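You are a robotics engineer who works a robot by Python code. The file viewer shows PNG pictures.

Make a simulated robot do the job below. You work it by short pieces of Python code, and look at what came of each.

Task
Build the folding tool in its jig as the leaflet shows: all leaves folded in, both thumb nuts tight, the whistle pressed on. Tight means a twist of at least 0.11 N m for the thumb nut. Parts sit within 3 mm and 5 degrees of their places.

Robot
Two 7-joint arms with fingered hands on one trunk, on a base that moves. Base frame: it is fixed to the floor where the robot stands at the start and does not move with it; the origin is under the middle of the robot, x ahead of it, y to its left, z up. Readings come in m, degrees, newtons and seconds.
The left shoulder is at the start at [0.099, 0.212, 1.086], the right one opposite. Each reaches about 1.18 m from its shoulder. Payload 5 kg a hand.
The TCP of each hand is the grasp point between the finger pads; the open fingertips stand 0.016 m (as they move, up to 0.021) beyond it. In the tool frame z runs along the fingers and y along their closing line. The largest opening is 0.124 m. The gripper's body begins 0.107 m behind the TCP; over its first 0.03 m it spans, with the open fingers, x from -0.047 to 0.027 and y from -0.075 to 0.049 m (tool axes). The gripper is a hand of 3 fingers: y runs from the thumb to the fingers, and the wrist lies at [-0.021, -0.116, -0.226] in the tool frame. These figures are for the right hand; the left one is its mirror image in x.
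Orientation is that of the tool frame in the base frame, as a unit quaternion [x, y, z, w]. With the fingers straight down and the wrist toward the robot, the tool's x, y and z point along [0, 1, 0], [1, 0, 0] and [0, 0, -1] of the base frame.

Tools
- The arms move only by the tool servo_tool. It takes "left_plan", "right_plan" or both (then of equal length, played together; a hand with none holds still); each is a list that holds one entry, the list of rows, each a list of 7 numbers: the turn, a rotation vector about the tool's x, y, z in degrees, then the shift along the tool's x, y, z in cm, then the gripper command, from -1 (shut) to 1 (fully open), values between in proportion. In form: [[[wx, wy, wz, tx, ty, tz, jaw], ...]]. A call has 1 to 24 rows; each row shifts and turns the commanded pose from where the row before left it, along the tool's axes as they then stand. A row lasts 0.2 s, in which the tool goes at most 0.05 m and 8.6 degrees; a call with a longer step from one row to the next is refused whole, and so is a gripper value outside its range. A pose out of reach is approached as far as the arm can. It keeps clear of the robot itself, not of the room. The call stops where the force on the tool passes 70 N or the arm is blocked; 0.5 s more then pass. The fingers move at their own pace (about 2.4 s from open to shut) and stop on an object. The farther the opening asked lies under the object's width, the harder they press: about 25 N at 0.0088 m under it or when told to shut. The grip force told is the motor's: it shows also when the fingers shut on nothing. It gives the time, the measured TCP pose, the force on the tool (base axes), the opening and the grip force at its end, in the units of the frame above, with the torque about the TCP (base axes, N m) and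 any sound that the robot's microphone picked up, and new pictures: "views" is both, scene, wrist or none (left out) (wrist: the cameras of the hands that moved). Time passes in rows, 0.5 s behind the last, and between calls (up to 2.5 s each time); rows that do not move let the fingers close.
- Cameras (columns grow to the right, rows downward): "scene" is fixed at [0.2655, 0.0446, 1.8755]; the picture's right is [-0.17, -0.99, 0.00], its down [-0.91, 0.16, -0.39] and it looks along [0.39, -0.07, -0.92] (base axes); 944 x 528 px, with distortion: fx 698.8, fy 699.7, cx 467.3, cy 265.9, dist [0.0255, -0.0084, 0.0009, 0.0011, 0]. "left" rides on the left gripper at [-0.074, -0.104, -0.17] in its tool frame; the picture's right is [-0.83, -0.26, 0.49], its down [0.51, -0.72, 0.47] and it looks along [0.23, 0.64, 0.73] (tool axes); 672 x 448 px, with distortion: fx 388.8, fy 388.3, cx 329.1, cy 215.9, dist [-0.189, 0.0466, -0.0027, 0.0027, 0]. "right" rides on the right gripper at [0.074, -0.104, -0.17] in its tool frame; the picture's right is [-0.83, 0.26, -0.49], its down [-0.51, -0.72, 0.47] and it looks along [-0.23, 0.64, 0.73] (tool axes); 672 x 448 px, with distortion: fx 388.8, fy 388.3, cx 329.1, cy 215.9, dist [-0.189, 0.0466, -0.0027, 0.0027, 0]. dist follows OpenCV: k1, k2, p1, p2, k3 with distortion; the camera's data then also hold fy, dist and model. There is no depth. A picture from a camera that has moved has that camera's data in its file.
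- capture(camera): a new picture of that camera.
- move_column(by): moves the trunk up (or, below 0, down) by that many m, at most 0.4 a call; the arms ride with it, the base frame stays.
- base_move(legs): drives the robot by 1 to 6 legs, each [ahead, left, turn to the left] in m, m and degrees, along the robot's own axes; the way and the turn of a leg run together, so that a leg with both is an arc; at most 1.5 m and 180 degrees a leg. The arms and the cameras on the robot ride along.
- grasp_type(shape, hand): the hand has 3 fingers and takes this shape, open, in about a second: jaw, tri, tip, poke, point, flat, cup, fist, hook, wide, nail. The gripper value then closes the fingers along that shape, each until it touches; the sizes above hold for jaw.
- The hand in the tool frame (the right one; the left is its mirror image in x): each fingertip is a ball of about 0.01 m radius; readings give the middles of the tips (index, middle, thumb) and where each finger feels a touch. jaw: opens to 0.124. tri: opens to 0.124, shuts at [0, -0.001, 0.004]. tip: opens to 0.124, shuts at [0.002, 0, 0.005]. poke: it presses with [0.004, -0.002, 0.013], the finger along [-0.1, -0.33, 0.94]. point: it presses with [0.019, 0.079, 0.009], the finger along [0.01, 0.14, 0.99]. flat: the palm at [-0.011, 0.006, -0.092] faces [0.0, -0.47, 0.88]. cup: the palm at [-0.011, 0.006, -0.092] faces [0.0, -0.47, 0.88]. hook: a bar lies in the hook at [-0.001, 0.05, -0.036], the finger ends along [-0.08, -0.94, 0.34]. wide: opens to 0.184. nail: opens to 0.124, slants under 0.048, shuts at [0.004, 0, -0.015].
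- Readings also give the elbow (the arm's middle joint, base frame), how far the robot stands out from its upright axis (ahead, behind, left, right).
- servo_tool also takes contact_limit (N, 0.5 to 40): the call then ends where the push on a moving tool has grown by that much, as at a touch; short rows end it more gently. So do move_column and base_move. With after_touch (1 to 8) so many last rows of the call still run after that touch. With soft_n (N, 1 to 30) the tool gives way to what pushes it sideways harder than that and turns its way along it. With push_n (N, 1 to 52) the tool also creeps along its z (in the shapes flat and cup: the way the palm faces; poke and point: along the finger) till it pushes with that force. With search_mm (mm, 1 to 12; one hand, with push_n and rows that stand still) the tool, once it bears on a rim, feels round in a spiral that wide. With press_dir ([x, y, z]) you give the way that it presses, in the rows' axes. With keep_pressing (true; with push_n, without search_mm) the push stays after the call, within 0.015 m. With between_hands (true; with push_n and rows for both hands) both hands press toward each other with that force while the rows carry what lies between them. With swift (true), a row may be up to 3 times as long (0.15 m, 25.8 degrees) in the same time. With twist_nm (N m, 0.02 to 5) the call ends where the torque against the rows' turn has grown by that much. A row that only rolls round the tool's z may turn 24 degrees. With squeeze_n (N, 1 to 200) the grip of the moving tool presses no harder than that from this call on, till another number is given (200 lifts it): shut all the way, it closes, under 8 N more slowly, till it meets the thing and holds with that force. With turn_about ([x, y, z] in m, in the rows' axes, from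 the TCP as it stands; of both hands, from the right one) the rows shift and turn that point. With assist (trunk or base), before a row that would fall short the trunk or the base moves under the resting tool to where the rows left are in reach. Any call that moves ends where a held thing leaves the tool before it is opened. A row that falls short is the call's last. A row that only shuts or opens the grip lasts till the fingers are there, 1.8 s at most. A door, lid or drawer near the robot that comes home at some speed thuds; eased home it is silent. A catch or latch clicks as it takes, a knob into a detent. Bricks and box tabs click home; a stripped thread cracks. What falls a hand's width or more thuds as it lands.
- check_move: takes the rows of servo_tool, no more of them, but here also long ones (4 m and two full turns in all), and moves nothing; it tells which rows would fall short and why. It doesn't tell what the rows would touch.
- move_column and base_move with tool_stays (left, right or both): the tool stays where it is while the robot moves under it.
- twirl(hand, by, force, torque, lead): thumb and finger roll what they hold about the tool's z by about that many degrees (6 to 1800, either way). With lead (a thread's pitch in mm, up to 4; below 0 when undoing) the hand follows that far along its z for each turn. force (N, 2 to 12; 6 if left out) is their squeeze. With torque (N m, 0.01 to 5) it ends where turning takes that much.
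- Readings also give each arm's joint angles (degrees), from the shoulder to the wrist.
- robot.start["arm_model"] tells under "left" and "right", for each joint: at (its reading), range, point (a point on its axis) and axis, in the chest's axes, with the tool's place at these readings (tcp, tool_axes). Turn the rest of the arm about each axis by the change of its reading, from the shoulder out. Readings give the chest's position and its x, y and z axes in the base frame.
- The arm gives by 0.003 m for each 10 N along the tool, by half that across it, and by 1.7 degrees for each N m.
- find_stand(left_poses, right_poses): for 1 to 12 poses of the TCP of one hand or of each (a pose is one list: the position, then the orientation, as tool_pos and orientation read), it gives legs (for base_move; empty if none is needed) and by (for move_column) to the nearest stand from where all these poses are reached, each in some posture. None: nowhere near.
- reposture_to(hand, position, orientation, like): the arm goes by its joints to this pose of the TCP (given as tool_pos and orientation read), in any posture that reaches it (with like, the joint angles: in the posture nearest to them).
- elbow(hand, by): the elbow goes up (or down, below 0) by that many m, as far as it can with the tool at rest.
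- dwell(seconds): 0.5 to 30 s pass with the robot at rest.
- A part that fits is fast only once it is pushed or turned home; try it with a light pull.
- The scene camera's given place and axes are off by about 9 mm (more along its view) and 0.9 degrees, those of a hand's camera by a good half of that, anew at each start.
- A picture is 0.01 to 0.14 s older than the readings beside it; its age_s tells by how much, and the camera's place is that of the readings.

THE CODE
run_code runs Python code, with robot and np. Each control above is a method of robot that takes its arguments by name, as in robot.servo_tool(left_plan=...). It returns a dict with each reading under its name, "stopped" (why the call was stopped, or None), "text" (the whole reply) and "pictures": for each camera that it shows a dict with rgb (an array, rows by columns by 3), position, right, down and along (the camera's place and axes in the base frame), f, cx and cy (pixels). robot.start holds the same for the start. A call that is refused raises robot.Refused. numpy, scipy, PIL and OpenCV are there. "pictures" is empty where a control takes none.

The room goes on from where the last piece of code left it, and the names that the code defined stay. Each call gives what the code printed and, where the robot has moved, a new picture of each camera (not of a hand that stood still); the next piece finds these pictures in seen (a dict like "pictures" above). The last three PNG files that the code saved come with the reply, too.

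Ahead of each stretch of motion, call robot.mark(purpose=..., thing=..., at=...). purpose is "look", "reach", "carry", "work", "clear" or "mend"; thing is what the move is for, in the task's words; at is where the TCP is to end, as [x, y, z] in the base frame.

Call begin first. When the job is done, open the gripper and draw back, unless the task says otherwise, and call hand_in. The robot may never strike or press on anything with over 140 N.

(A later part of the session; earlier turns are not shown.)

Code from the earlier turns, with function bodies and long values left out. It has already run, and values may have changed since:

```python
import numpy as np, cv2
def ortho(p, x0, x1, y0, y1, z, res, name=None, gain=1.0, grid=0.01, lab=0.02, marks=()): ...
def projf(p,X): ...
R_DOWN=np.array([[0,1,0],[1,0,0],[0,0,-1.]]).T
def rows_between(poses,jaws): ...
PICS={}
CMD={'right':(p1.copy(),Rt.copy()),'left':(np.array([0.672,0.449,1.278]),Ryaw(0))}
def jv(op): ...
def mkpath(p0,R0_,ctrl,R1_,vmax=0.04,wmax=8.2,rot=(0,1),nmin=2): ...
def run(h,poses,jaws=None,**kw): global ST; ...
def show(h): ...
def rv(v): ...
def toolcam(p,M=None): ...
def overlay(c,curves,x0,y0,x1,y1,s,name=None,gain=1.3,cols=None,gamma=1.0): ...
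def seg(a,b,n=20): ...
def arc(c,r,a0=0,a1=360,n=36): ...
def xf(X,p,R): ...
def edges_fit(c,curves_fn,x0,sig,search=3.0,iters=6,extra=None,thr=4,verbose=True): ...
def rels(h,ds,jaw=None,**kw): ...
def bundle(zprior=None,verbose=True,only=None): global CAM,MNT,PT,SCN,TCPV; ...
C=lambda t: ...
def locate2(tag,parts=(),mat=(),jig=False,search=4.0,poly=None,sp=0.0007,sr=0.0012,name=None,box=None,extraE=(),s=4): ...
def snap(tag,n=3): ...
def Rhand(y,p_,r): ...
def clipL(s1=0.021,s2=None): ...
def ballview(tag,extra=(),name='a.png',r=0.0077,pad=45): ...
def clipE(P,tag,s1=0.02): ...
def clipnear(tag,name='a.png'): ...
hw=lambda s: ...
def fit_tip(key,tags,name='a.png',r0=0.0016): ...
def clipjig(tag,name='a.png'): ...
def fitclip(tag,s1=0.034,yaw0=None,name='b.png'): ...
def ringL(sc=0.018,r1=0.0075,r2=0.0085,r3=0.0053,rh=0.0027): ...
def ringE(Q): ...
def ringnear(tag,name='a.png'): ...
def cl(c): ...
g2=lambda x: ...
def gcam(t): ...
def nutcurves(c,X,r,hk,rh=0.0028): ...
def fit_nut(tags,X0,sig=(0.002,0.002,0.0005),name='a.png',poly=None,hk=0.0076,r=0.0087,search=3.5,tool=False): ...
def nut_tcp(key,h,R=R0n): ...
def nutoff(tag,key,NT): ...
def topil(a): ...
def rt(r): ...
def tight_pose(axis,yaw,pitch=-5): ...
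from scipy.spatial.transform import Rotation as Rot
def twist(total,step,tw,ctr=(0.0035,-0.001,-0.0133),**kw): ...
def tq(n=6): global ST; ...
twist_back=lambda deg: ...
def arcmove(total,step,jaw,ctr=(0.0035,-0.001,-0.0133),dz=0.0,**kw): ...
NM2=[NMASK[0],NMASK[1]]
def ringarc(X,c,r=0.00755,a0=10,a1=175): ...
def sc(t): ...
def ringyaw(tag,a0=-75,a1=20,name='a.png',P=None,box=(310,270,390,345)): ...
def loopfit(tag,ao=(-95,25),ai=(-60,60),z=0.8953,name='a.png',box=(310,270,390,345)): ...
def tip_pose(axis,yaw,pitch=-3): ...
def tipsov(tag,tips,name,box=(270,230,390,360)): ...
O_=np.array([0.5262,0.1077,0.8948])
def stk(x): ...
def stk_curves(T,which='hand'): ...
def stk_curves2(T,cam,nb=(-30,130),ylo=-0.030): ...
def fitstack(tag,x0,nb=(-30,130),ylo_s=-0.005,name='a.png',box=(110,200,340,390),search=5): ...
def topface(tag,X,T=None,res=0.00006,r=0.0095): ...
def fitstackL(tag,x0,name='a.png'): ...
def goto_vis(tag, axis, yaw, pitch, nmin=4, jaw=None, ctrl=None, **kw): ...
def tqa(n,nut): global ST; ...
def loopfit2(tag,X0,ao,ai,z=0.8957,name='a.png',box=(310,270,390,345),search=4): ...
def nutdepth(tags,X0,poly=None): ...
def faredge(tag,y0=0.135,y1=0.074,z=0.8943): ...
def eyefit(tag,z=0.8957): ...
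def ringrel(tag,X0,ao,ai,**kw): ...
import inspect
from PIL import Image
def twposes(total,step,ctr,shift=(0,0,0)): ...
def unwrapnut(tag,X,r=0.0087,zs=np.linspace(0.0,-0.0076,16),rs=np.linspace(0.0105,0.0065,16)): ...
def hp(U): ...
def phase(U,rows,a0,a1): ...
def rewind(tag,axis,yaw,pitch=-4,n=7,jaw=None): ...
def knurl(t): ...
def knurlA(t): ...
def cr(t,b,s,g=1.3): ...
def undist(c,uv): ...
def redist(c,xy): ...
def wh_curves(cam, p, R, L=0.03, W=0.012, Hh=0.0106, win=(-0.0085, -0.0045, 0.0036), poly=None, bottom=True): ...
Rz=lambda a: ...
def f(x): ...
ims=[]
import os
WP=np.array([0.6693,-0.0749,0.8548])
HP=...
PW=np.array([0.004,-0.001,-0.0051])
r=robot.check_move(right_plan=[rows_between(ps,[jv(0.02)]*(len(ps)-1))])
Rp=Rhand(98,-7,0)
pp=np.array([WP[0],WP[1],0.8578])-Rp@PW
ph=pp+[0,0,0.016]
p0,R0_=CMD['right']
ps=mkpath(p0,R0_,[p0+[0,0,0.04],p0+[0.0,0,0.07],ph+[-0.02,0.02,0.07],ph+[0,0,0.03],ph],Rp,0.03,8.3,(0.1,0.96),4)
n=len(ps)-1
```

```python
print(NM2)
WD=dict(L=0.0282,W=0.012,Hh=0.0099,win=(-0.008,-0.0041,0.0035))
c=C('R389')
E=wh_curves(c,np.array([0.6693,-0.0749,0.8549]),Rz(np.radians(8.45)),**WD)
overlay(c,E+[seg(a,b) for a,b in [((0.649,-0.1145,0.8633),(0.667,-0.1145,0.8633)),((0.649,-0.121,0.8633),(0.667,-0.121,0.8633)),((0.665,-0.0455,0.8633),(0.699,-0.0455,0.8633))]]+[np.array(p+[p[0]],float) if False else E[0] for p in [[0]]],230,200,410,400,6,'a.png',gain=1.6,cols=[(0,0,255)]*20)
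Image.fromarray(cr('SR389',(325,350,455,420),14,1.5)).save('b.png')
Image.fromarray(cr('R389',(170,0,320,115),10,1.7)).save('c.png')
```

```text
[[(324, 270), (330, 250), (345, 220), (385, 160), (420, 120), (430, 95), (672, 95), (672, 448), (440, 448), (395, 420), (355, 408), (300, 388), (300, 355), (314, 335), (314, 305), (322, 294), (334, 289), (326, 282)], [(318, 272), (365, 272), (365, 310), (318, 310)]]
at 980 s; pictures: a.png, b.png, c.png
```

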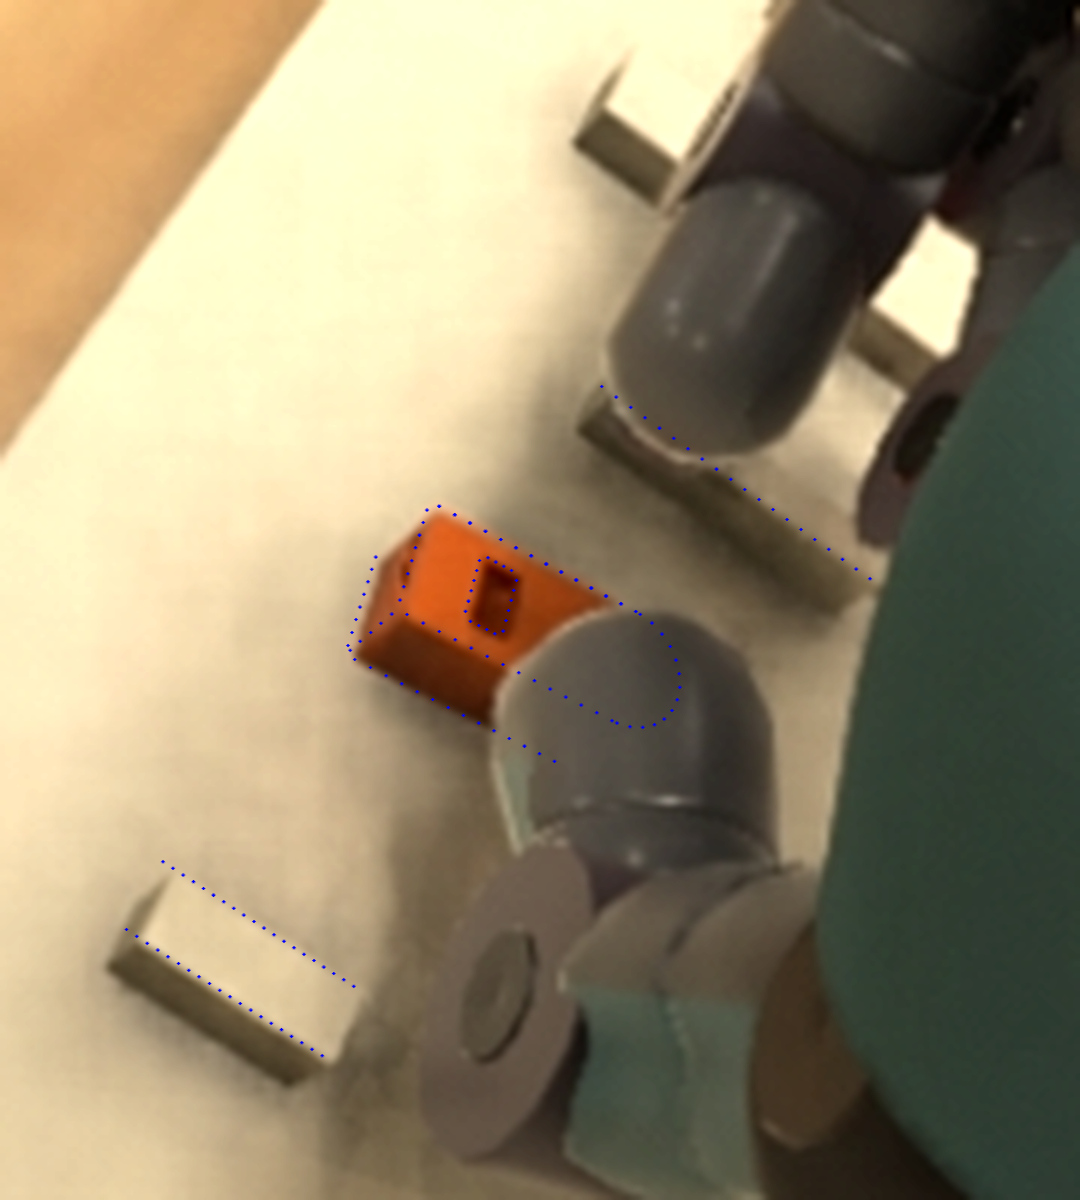

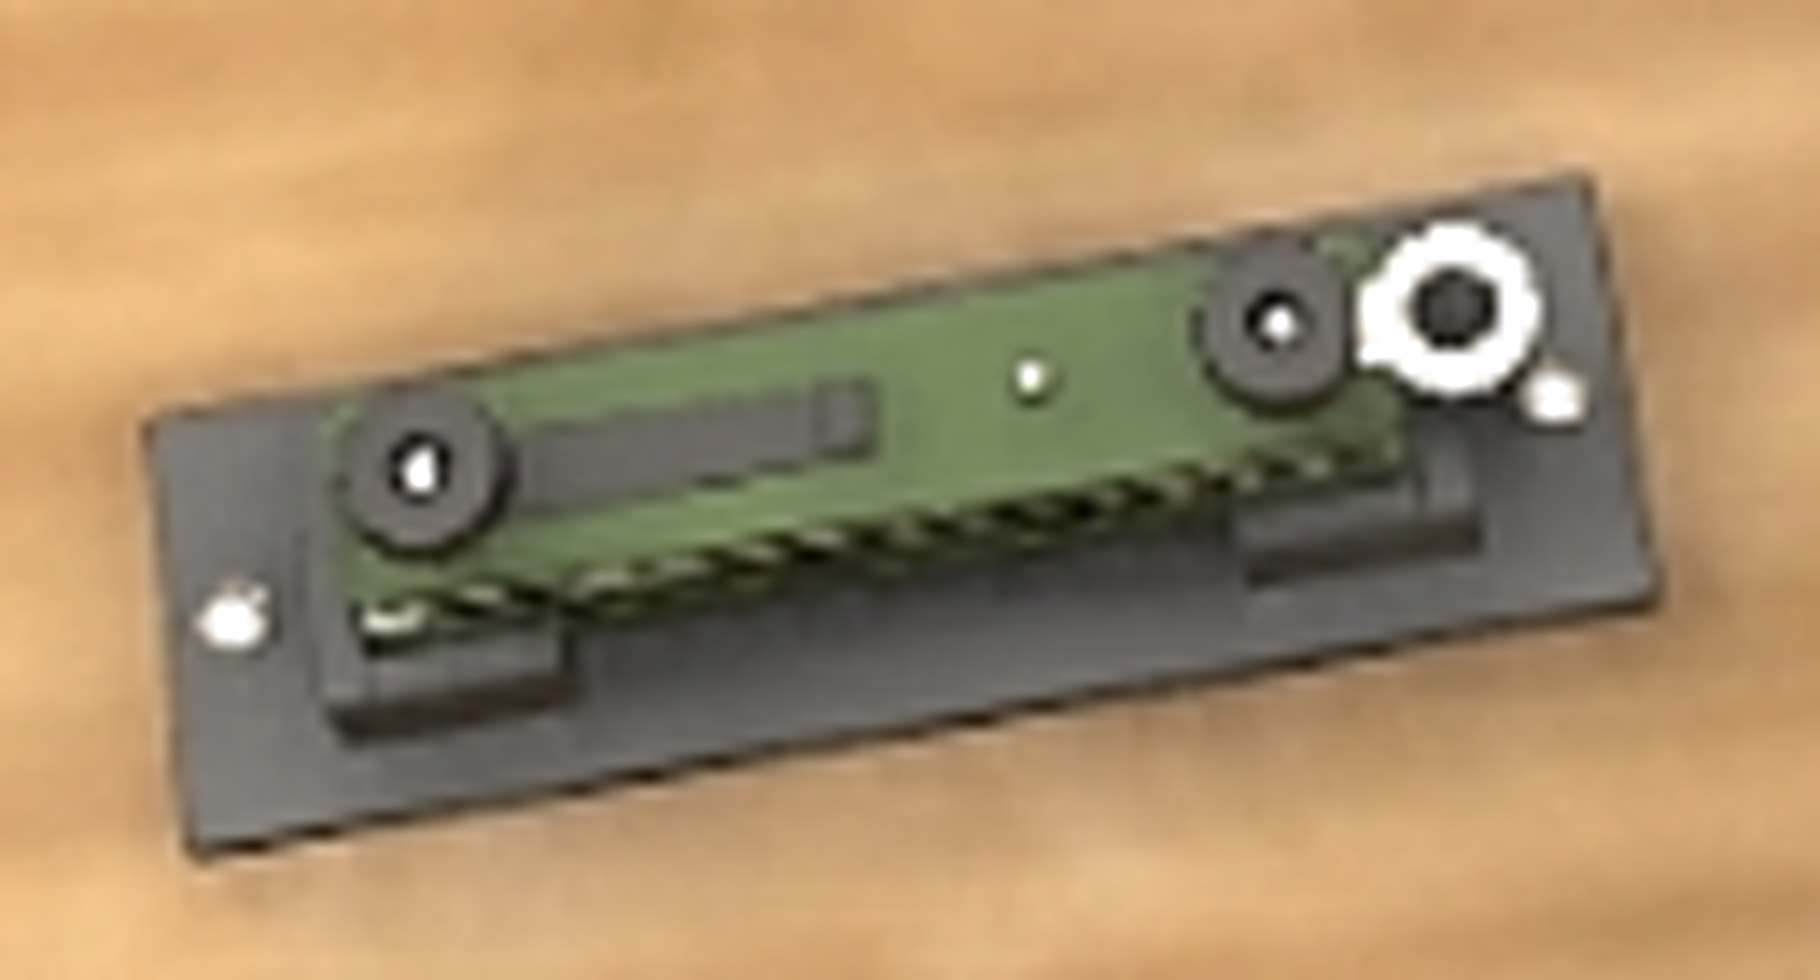

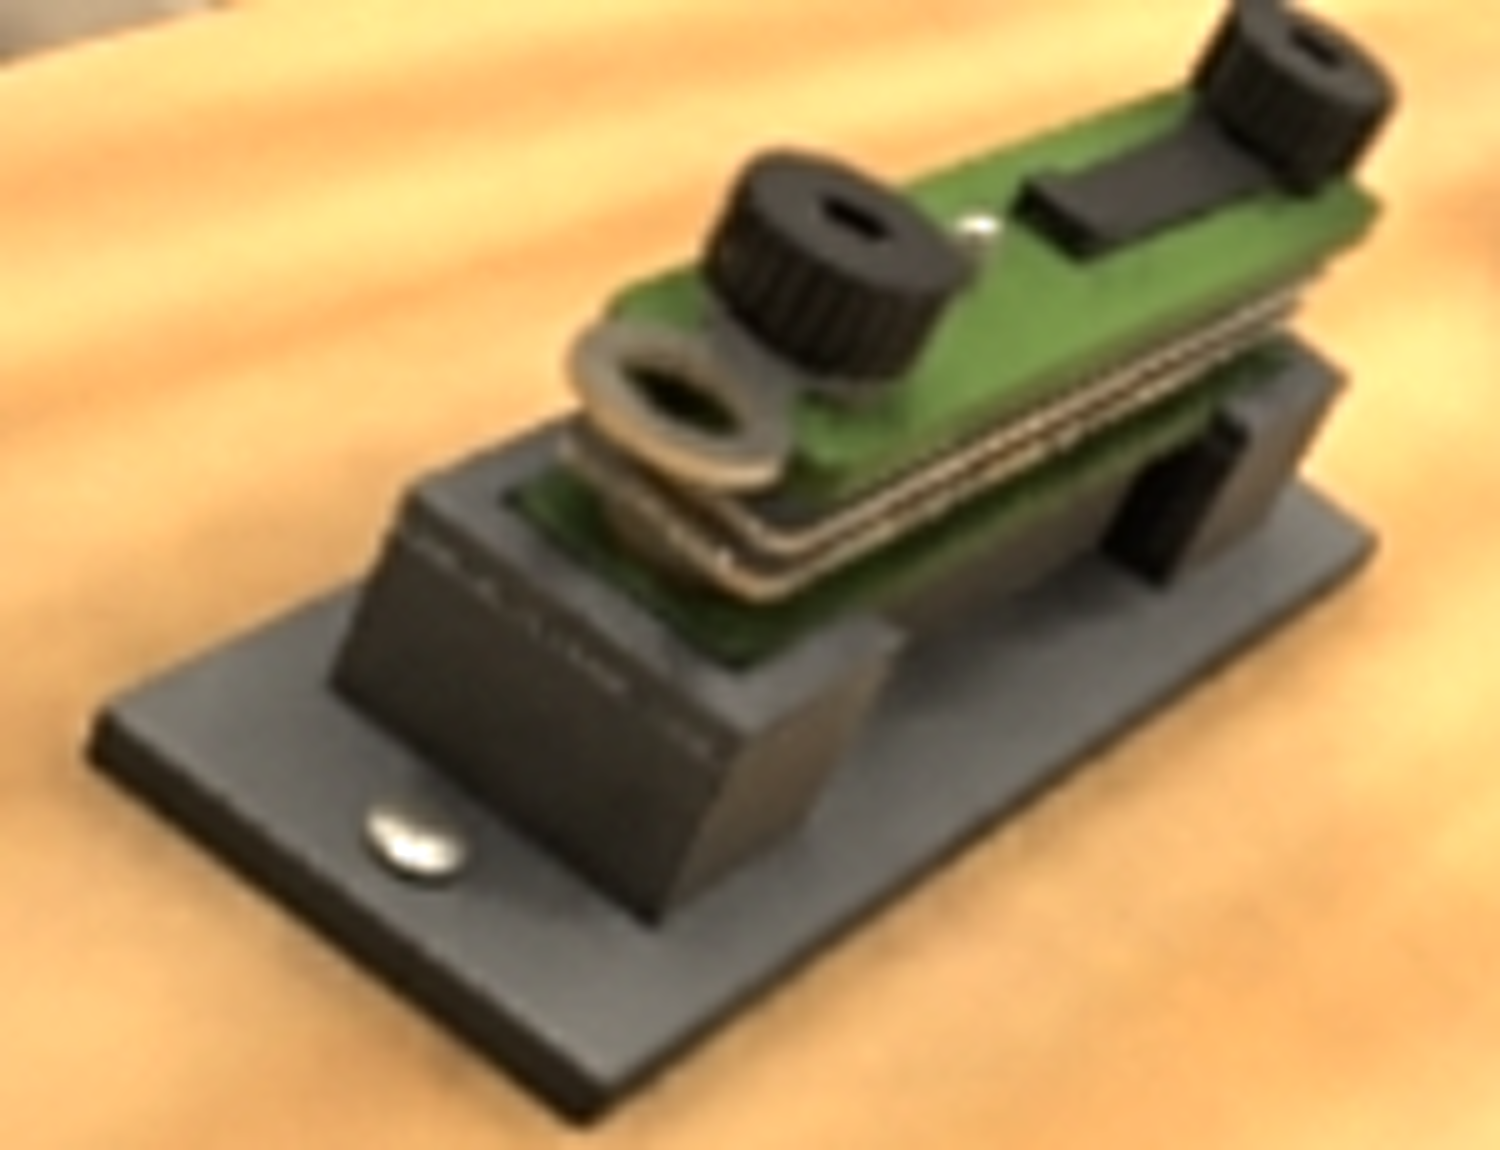

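```python
WM=[[(327,275),(328,250),(345,220),(385,160),(420,120),(430,95),(672,95),(672,448),(440,448),(395,420),(355,408),(298,390),(298,355),(311,340),(309,318),(316,303),(331,297),(348,297),(366,290),(366,276)]]
def fit_wh(tags,p0,R0,sig,poly,name='a.png',tool=False,search=3.0,cams=None,half=36):
    cams=cams or [toolcam(PICS[t]) if tool else C(t) for t in tags]
    def pose(x): return p0+x[:3],R0@rv(x[3:6])
    I=[];L0=[]
    for c in cams:
        E=wh_curves(c,p0,R0,**WD);cl=(np.array(c['position'])-p0)@R0
        Lc=[(X-p0)@R0 for X in E];L_=[]
        for X,Xl in zip(E,Lc):
            uv=projf(c,X);m=np.array([all(cv2.pointPolygonTest(np.array(pl,np.float32),(float(u),float(v)),True)<-1.0 for pl in ((poly if c['cam']!='scene' else None) or [])) for u,v in uv]);idx=np.where(m)[0]
            L_+=[Xl[s_] for s_ in np.split(idx,np.where(np.diff(idx)>1)[0]+1) if len(s_)>2]
        L0.append(L_)
    f=lambda x:[[xf(X,*pose(x)) for X in L_] for L_ in L0]
    x=edges_fit(cams,f,np.zeros(6),sig,search=search,iters=8);ims=[]
    for c,cv in zip(cams,f(x)):
        u,v=np.round(projf(c,p0+R0@[0,0,0.005])[0]).astype(int);h=half if c['cam']!='scene' else 16
        ims.append(cv2.resize(overlay(c,cv,u-h,v-h,u+h,v+h,12,gain=1.6,gamma=0.85,cols=[(0,0,255)]*30),(900,900)))
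    if name: Image.fromarray(np.hstack(ims)).save(name)
    return pose(x)
eul=lambda R:Rot.from_matrix(R).as_euler('ZYX',degrees=True).round(1)
tp,tR,_=locate2('R389',mat=(0,2),jig=True,poly=WM,name='b.png',box=(100,0,420,448),s=3)
print(tp,Rot.from_matrix(tR@R_DOWN.T).as_euler('ZYX',degrees=True))
pw,Rw=fit_wh(['R389'],np.array([0.6693,-0.0749,0.8549]),Rz(np.radians(8.45)),[0.002,0.002,0.0002,0.002,0.002,0.02],WM)
print(pw,eul(Rw),'nail mid',tp+tR@PW)
```

```text
edge rms px 0.12 med 0.07 n 169 used 167
R389 tcp [ 0.6726 -0.0737  0.8702] d [-1.19 -0.06  0.05  0.    0.02 -0.02]
[ 0.6726 -0.0737  0.8702] [97.6784 -7.2403 -0.0125]
edge rms px 0.22 med 0.16 n 59 used 58
[ 0.6688 -0.075   0.8548] [ 8.8 -0.   0. ] nail mid [ 0.6689 -0.0758  0.8752]
at 980 s; pictures: b.png, a.png
```

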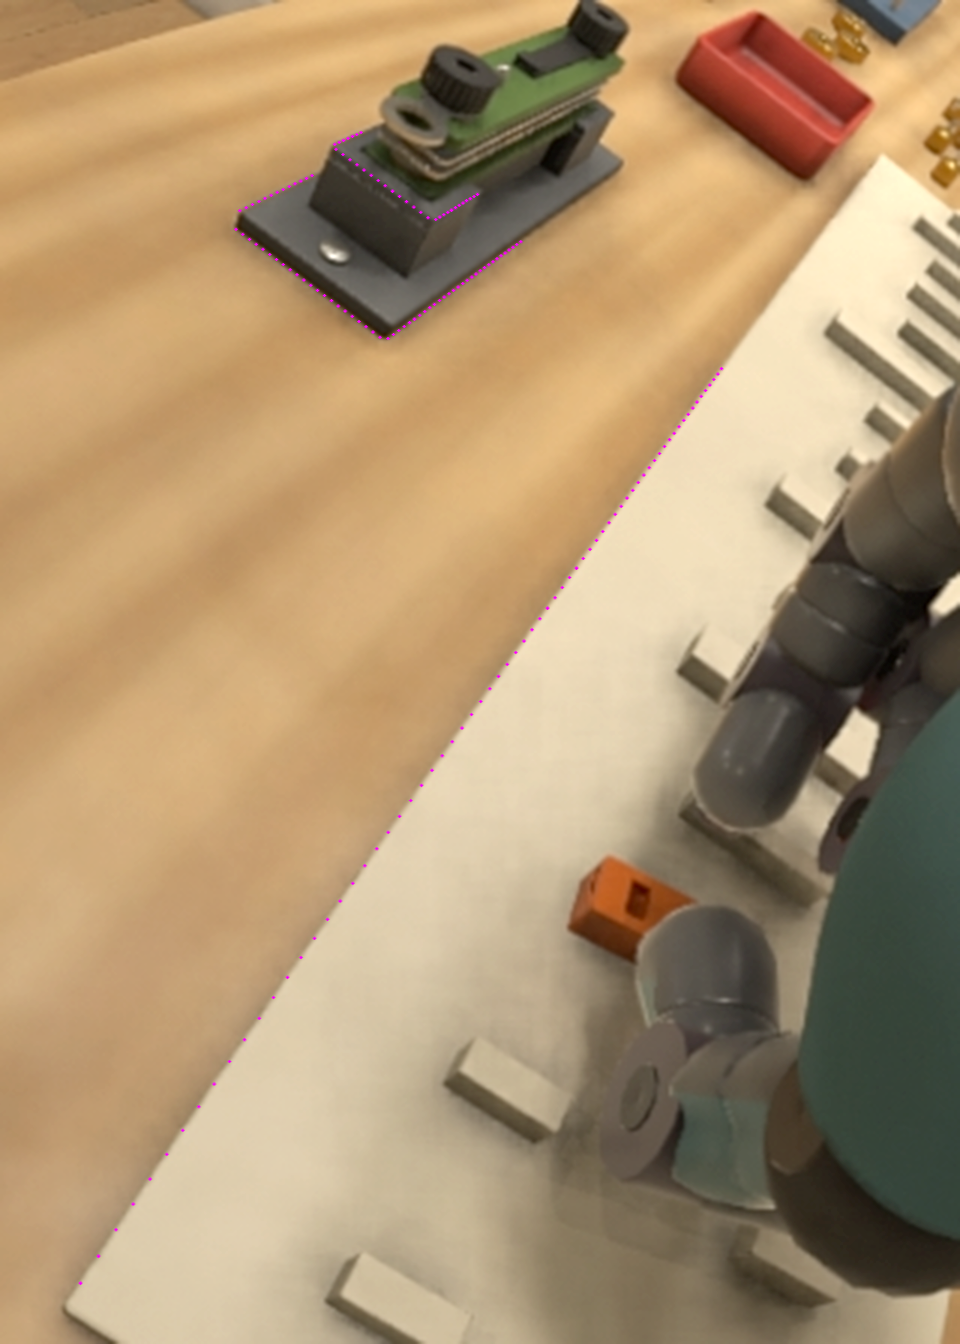

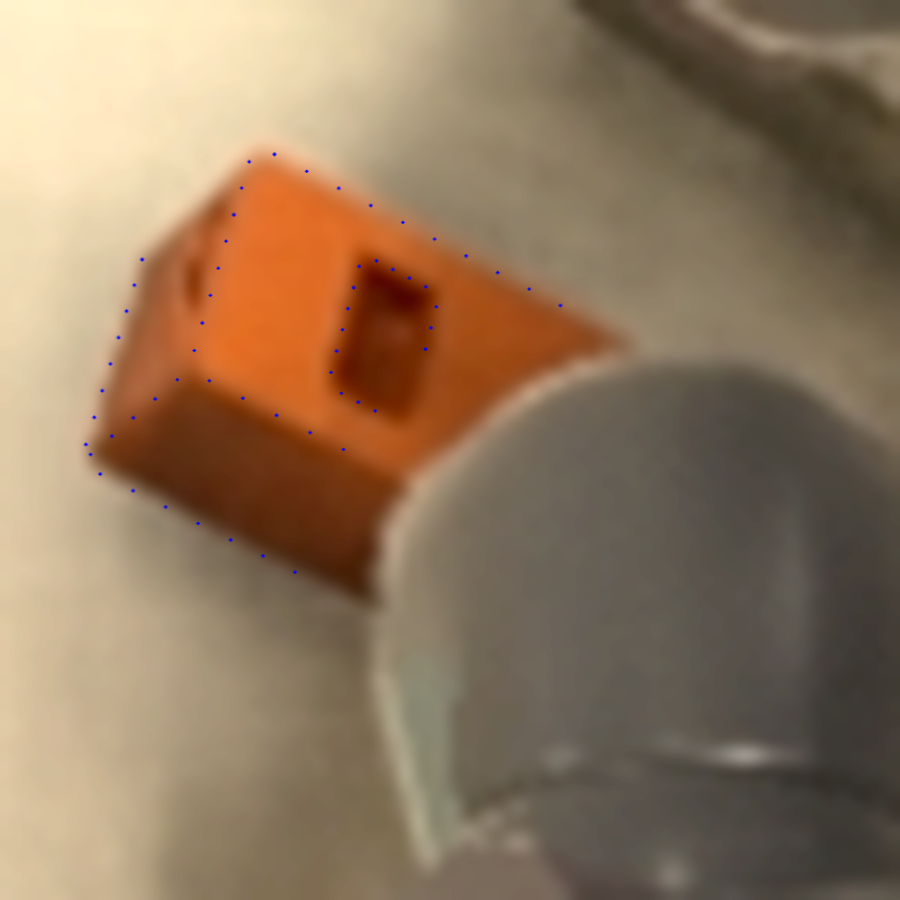

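```python
d=np.array([0,0.0012,-0.0174])
rels('right',[d*k for k in (0.2,0.45,0.68,0.84,0.94,1.0)],contact_limit=1.5)
show('right')
snap('R390')
tp,tR,_=locate2('R390',mat=(0,2),jig=True,poly=WM)
pw,Rw=fit_wh(['R390'],pw,Rw,[0.002,0.002,0.0002,0.002,0.002,0.02],WM)
print(pw,eul(Rw),'nail mid',tp+tR@PW)
Image.fromarray(cr('R390',(240,190,420,400),6,1.6)).save('b.png')
```

```text
t 981.5 right [ 0.6714 -0.0717  0.8523] -cmd mm [-1.6 -0.2  0.8] ypr [97.68 -7.14  0.21] F [-0.3, 0.7, -1.3] T [-0.01, -0.02, -0.01] open 0.0163 grip 0.2
   q [113.7, 45.0, -93.2, 76.9, 130.6, -66.3, -78.6] elbow [0.3241, -0.4139, 1.1325] tips [[0.005, 0.0189, -0.0144], [-0.0119, -0.0041, -0.057], [0.0034, -0.019, -0.0166]]
    ["right joints allow a turn about the tool's z of: [60.0, -110.0]"]
edge rms px 0.12 med 0.07 n 175 used 172
R390 tcp [ 0.672  -0.0723  0.8519] d [ 0.63 -0.61 -0.39 -0.   -0.02 -0.08]
edge rms px 0.20 med 0.12 n 60 used 58
[ 0.6687 -0.0748  0.8548] [ 9. -0.  0.] nail mid [ 0.6683 -0.0744  0.8569]
at 982 s; pictures: scene, right, a.png, b.png
```

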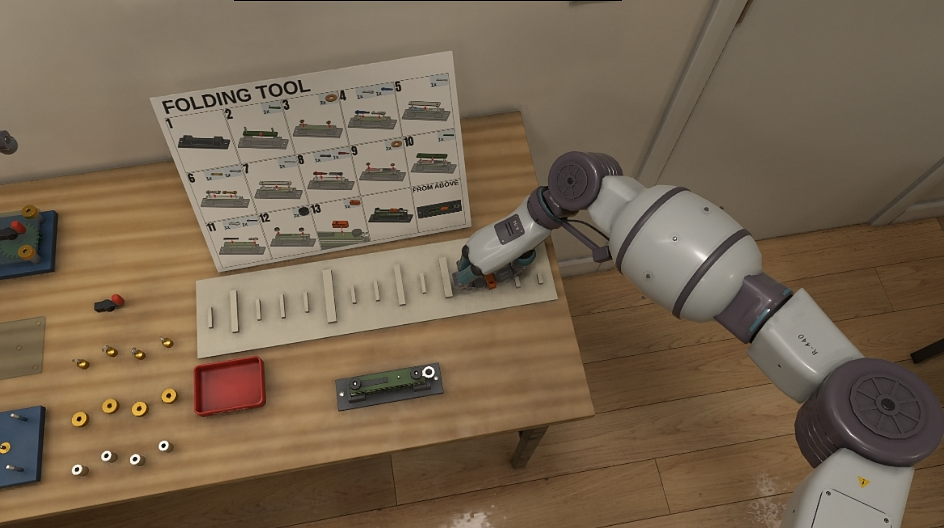

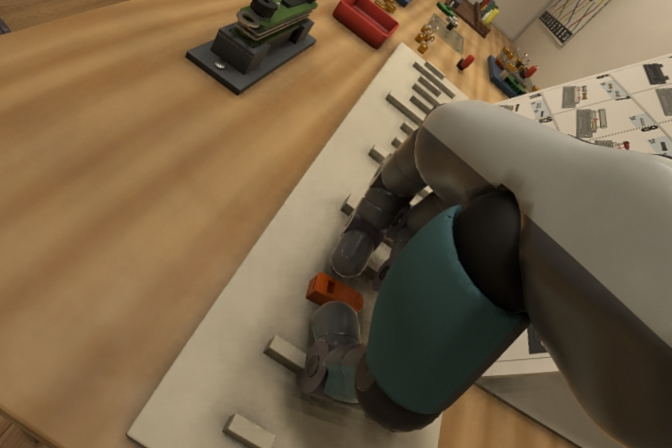

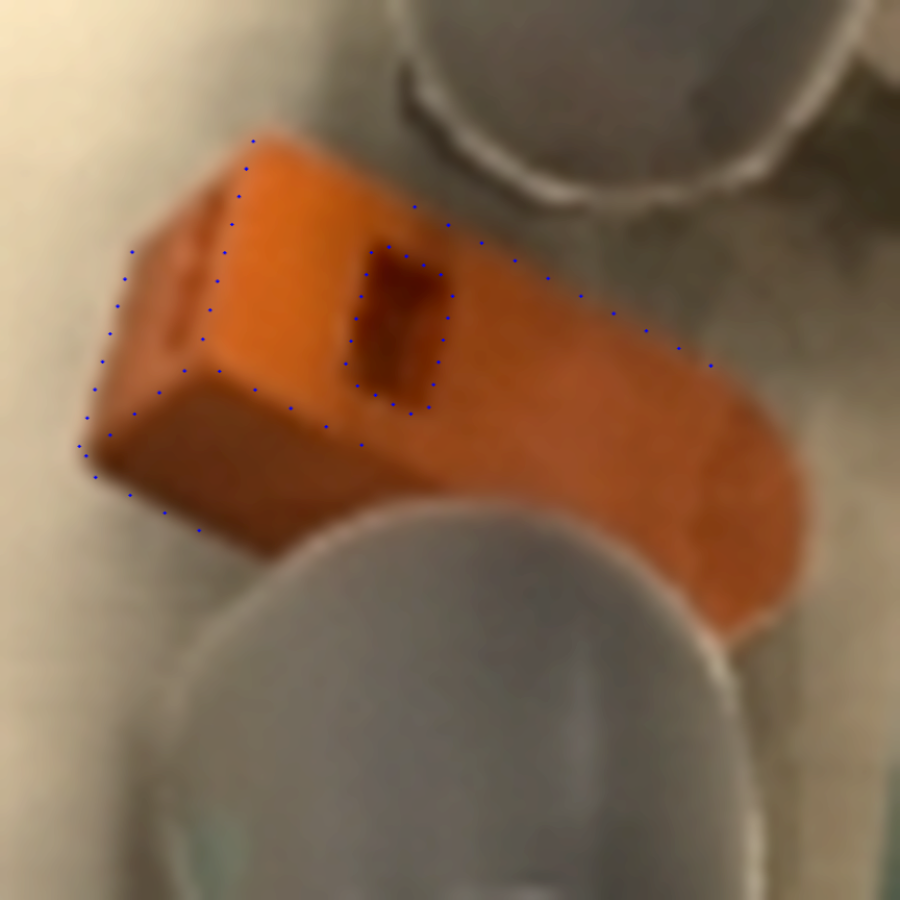

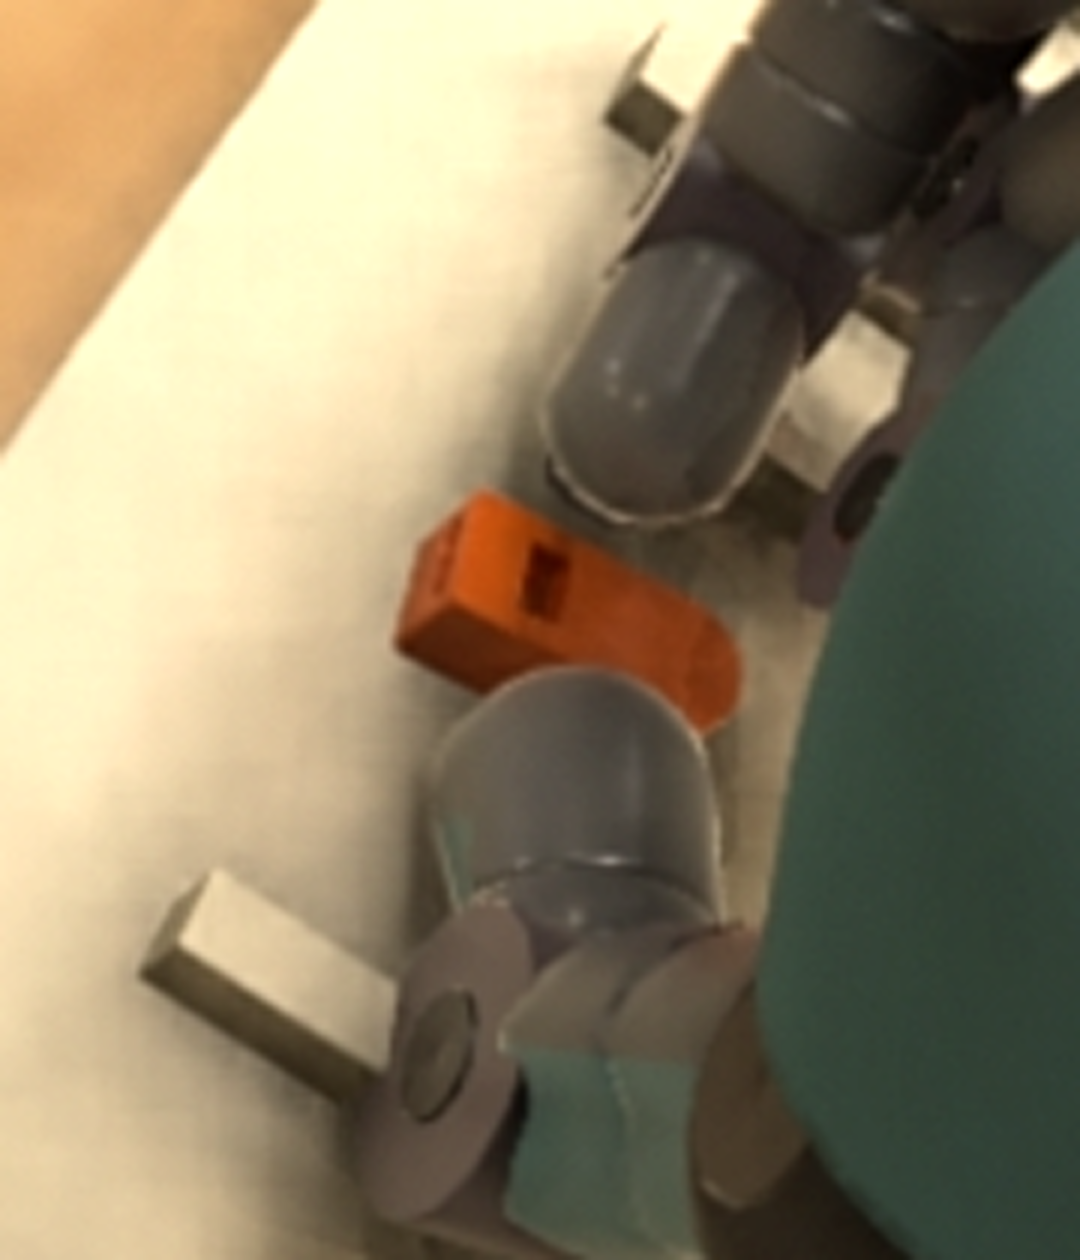

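```python
rels('right',[(0,0,0)]*3,jaw=-1,squeeze_n=8)
show('right')
snap('R391')
tp,tR,_=locate2('R391',mat=(0,2),jig=True,poly=WM)
Image.fromarray(cr('R391',(280,240,390,340),10,1.7)).save('b.png')
```

```text
t 983.2 right [ 0.6714 -0.0718  0.852 ] -cmd mm [-1.6 -0.3  0.5] ypr [97.69 -7.13  0.1 ] F [-0.6, -0.7, 1.6] T [0.02, -0.01, 0.0] open 0.0075 grip 8.2
   q [113.6, 45.0, -93.2, 76.9, 130.6, -66.3, -78.6] elbow [0.325, -0.4139, 1.1361] tips [[0.0059, 0.0125, -0.0152], [-0.0131, -0.0055, -0.0678], [0.0031, -0.0151, -0.0167]]
    ['left_mean force: [0.12, -0.2, 0.16]', 'right_mean force: [-0.06, 0.07, 0.71]', 'right_touch: [[0.0029, 0.0052, -0.01], -, [0.0008, -0.0058, -0.01]]', "right joints allow a turn about the tool's z of: [60.0, -110.0]"]
edge rms px 0.11 med 0.07 n 175 used 175
R391 tcp [ 0.6721 -0.0723  0.8518] d [ 0.72 -0.54 -0.17  0.   -0.01 -0.06]
at 983 s; pictures: scene, right, b.png
```

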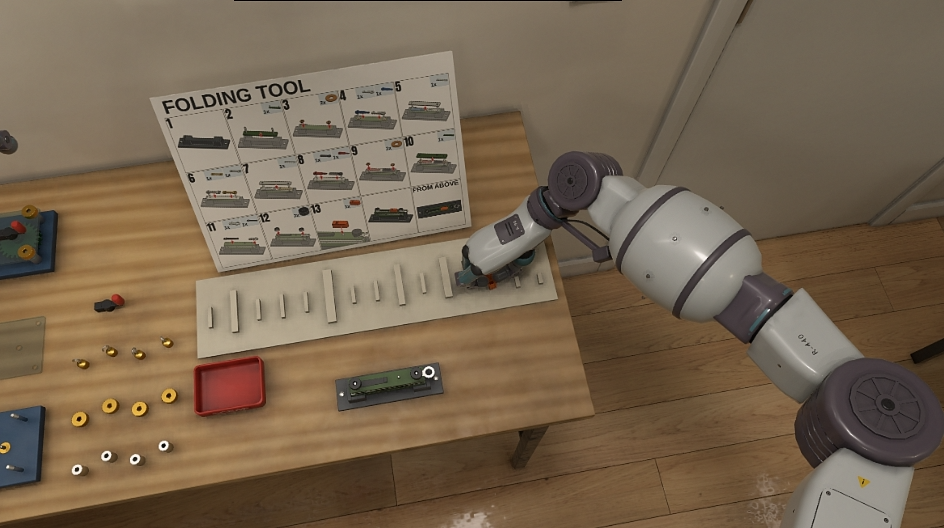

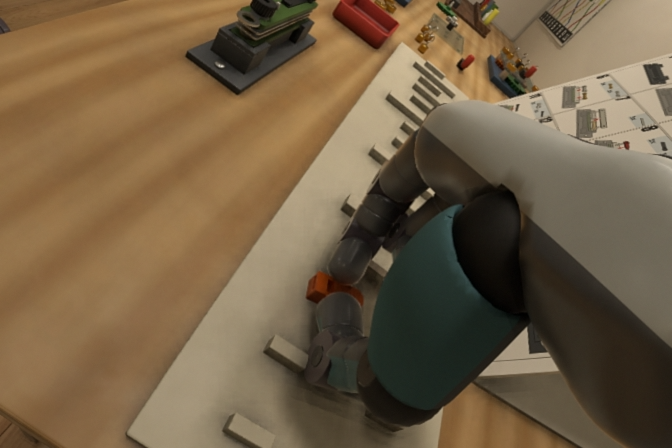

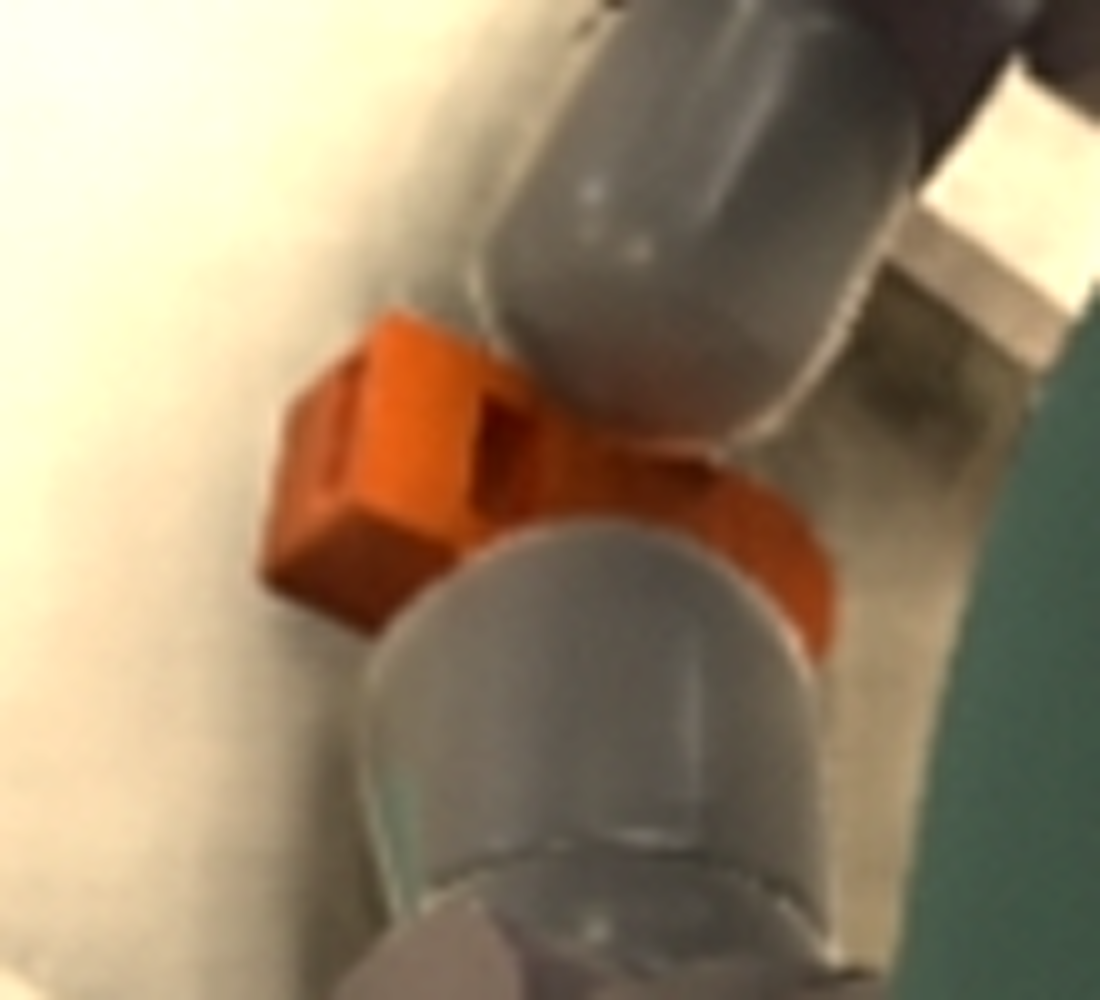

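```python
def P10(pts,b=(280,240),s=10): return [((u+0.5)/s-0.5+b[0],(v+0.5)/s-0.5+b[1]) for u,v in pts]
WG=[P10([(470,250),(480,330),(530,390),(600,435),(700,462),(760,450),(830,370),(900,220),(900,0),(600,0)]),P10([(360,900),(358,700),(385,620),(450,560),(520,528),(600,515),(690,530),(760,580),(815,670),(835,800),(835,950)])]
pw1,Rw1=fit_wh(['R391'],pw,Rw,[0.002,0.002,0.00015,0.004,0.004,0.05],WG)
print(pw1,eul(Rw1))
tp,tR=TCPV['R391'];WH=(tR.T@(pw1-tp),tR.T@Rw1);print('in hand',WH[0],eul(WH[1]))
robot.mark(purpose='carry',thing='whistle',at=[0.529,0.086,0.892])
rels('right',[(0,0,0.002),(0,0,0.006),(0,0,0.012)],jaw=-1)
show('right')
snap('R392')
ph_,Rh_=fit_wh(['R392'],WH[0],WH[1],[0.001,0.001,0.0006,0.05,0.05,0.05],WG,tool=True,name='b.png')
print('in hand',ph_,eul(Rh_), 'change',((ph_-WH[0])*1000).round(2),np.degrees(Rot.from_matrix(WH[1].T@Rh_).as_rotvec()).round(1))
```

```text
edge rms px 0.25 med 0.18 n 59 used 56
[ 0.6684 -0.0743  0.8548] [12.  -0.1  0. ]
in hand [ 0.0039 -0.0011 -0.0031] [175.6  -0.4 172.9]
t 984.2 right [ 0.6727 -0.0733  0.8629] -cmd mm [-0.3 -1.8 -0.6] ypr [97.69 -7.13  0.1 ] F [0.1, 1.3, -0.5] T [-0.01, 0.0, -0.03] open 0.0072 grip 8.0
   q [114.1, 45.2, -92.7, 77.1, 130.4, -67.0, -77.9] elbow [0.3258, -0.4147, 1.1382] tips [[0.0059, 0.0125, -0.0152], [-0.0127, -0.0033, -0.0707], [0.0031, -0.0151, -0.0167]]
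    ['right_touch: [[0.0025, 0.0061, -0.0109], -, [0.001, -0.0063, -0.0098]]', "right joints allow a turn about the tool's z of: [60.0, -110.0]"]
edge rms px 0.22 med 0.13 n 55 used 53
in hand [ 0.0035 -0.0008 -0.0027] [173.7   2.1 171.8] change [-0.43  0.22  0.36] [-1.1 -2.7  1.6]
at 984 s; pictures: scene, right, a.png, b.png
```

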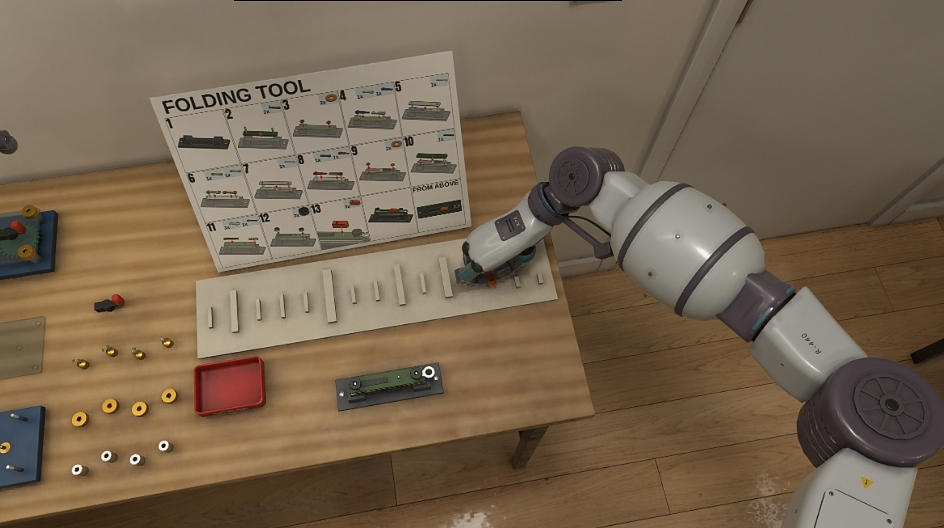

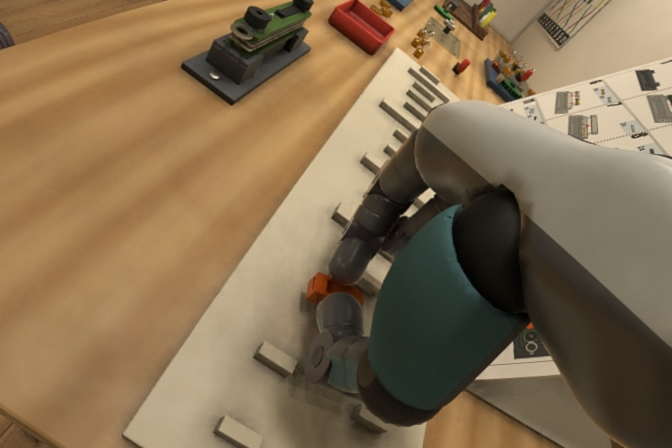

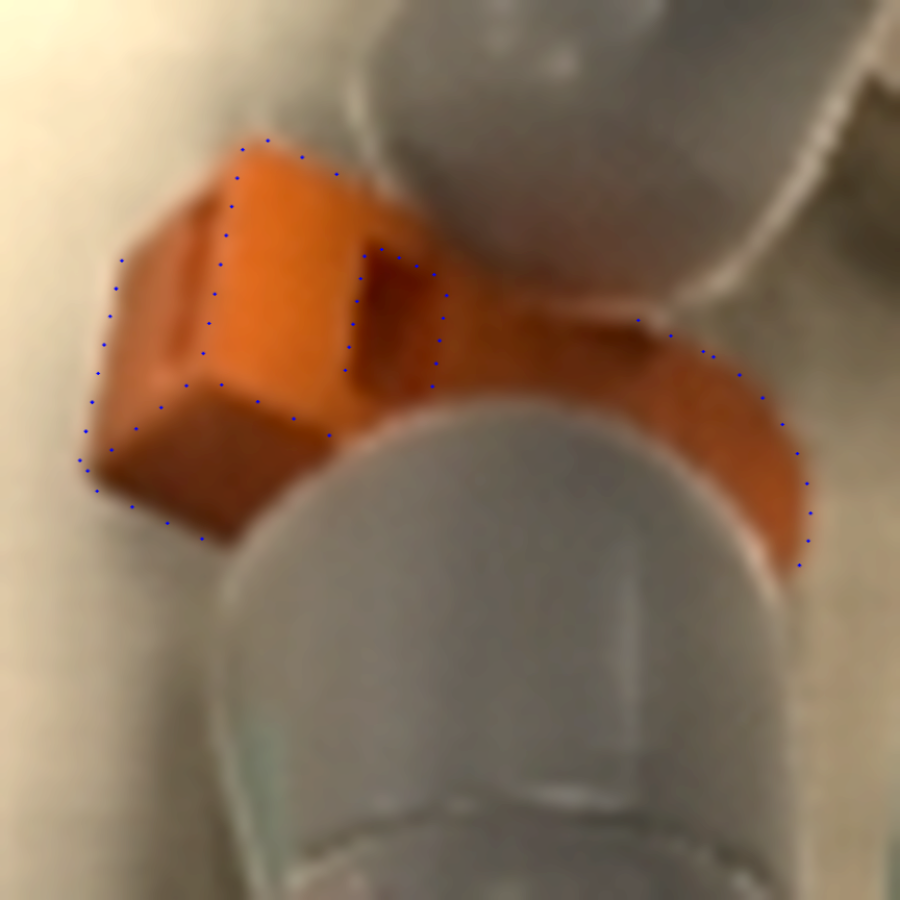

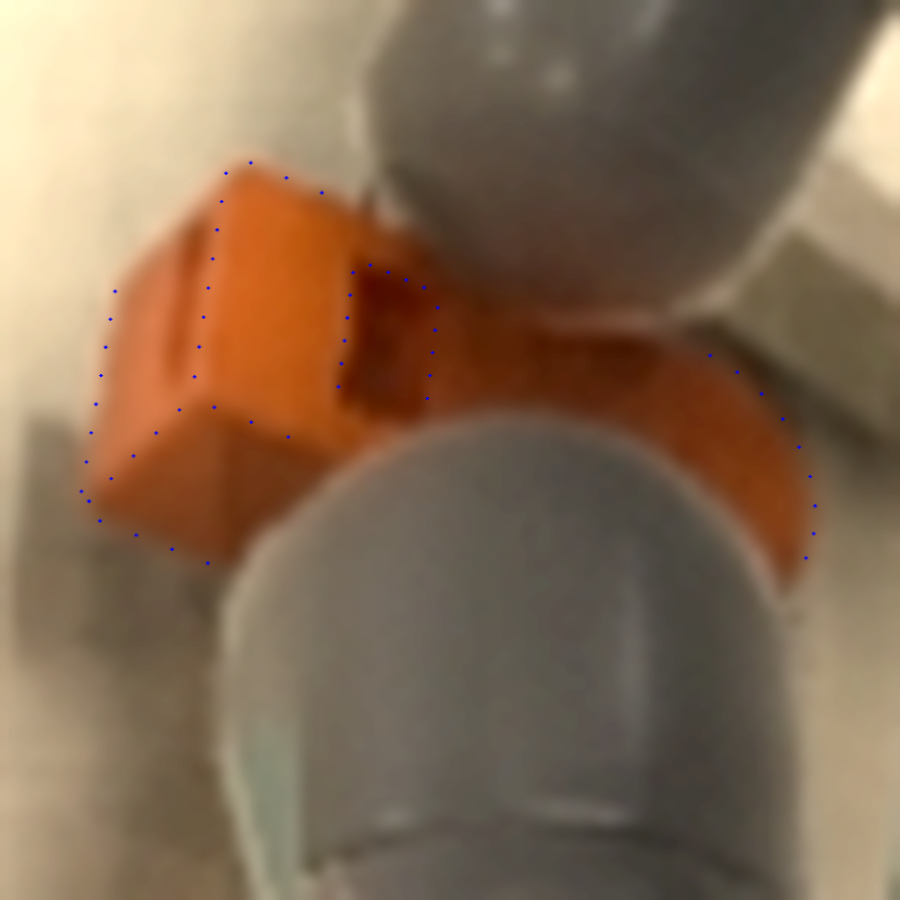

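```python
print(O_)
ims=[]
TS=['R333','R341','R344','R365','R370','R381','R384','R388']
for t in TS:
    c=C(t);u,v=np.round(projf(c,[0.5263,0.0897,0.897])[0]).astype(int)
    E=[arc((0.5263,0.0897,0.8946),0.002,0,360,16),arc((0.5263,0.0897,0.8996),0.0015,0,360,12)]
    ims.append(cv2.resize(overlay(c,E,u-16,v-16,u+16,v+16,15,gain=1.8,gamma=0.85,cols=[(255,0,255),(0,0,255)]),(480,480)))
Image.fromarray(np.vstack([np.hstack(ims[:4]),np.hstack(ims[4:])])).save('a.png')
```

```text
[0.5262 0.1077 0.8948]
at 984 s; pictures: a.png
```

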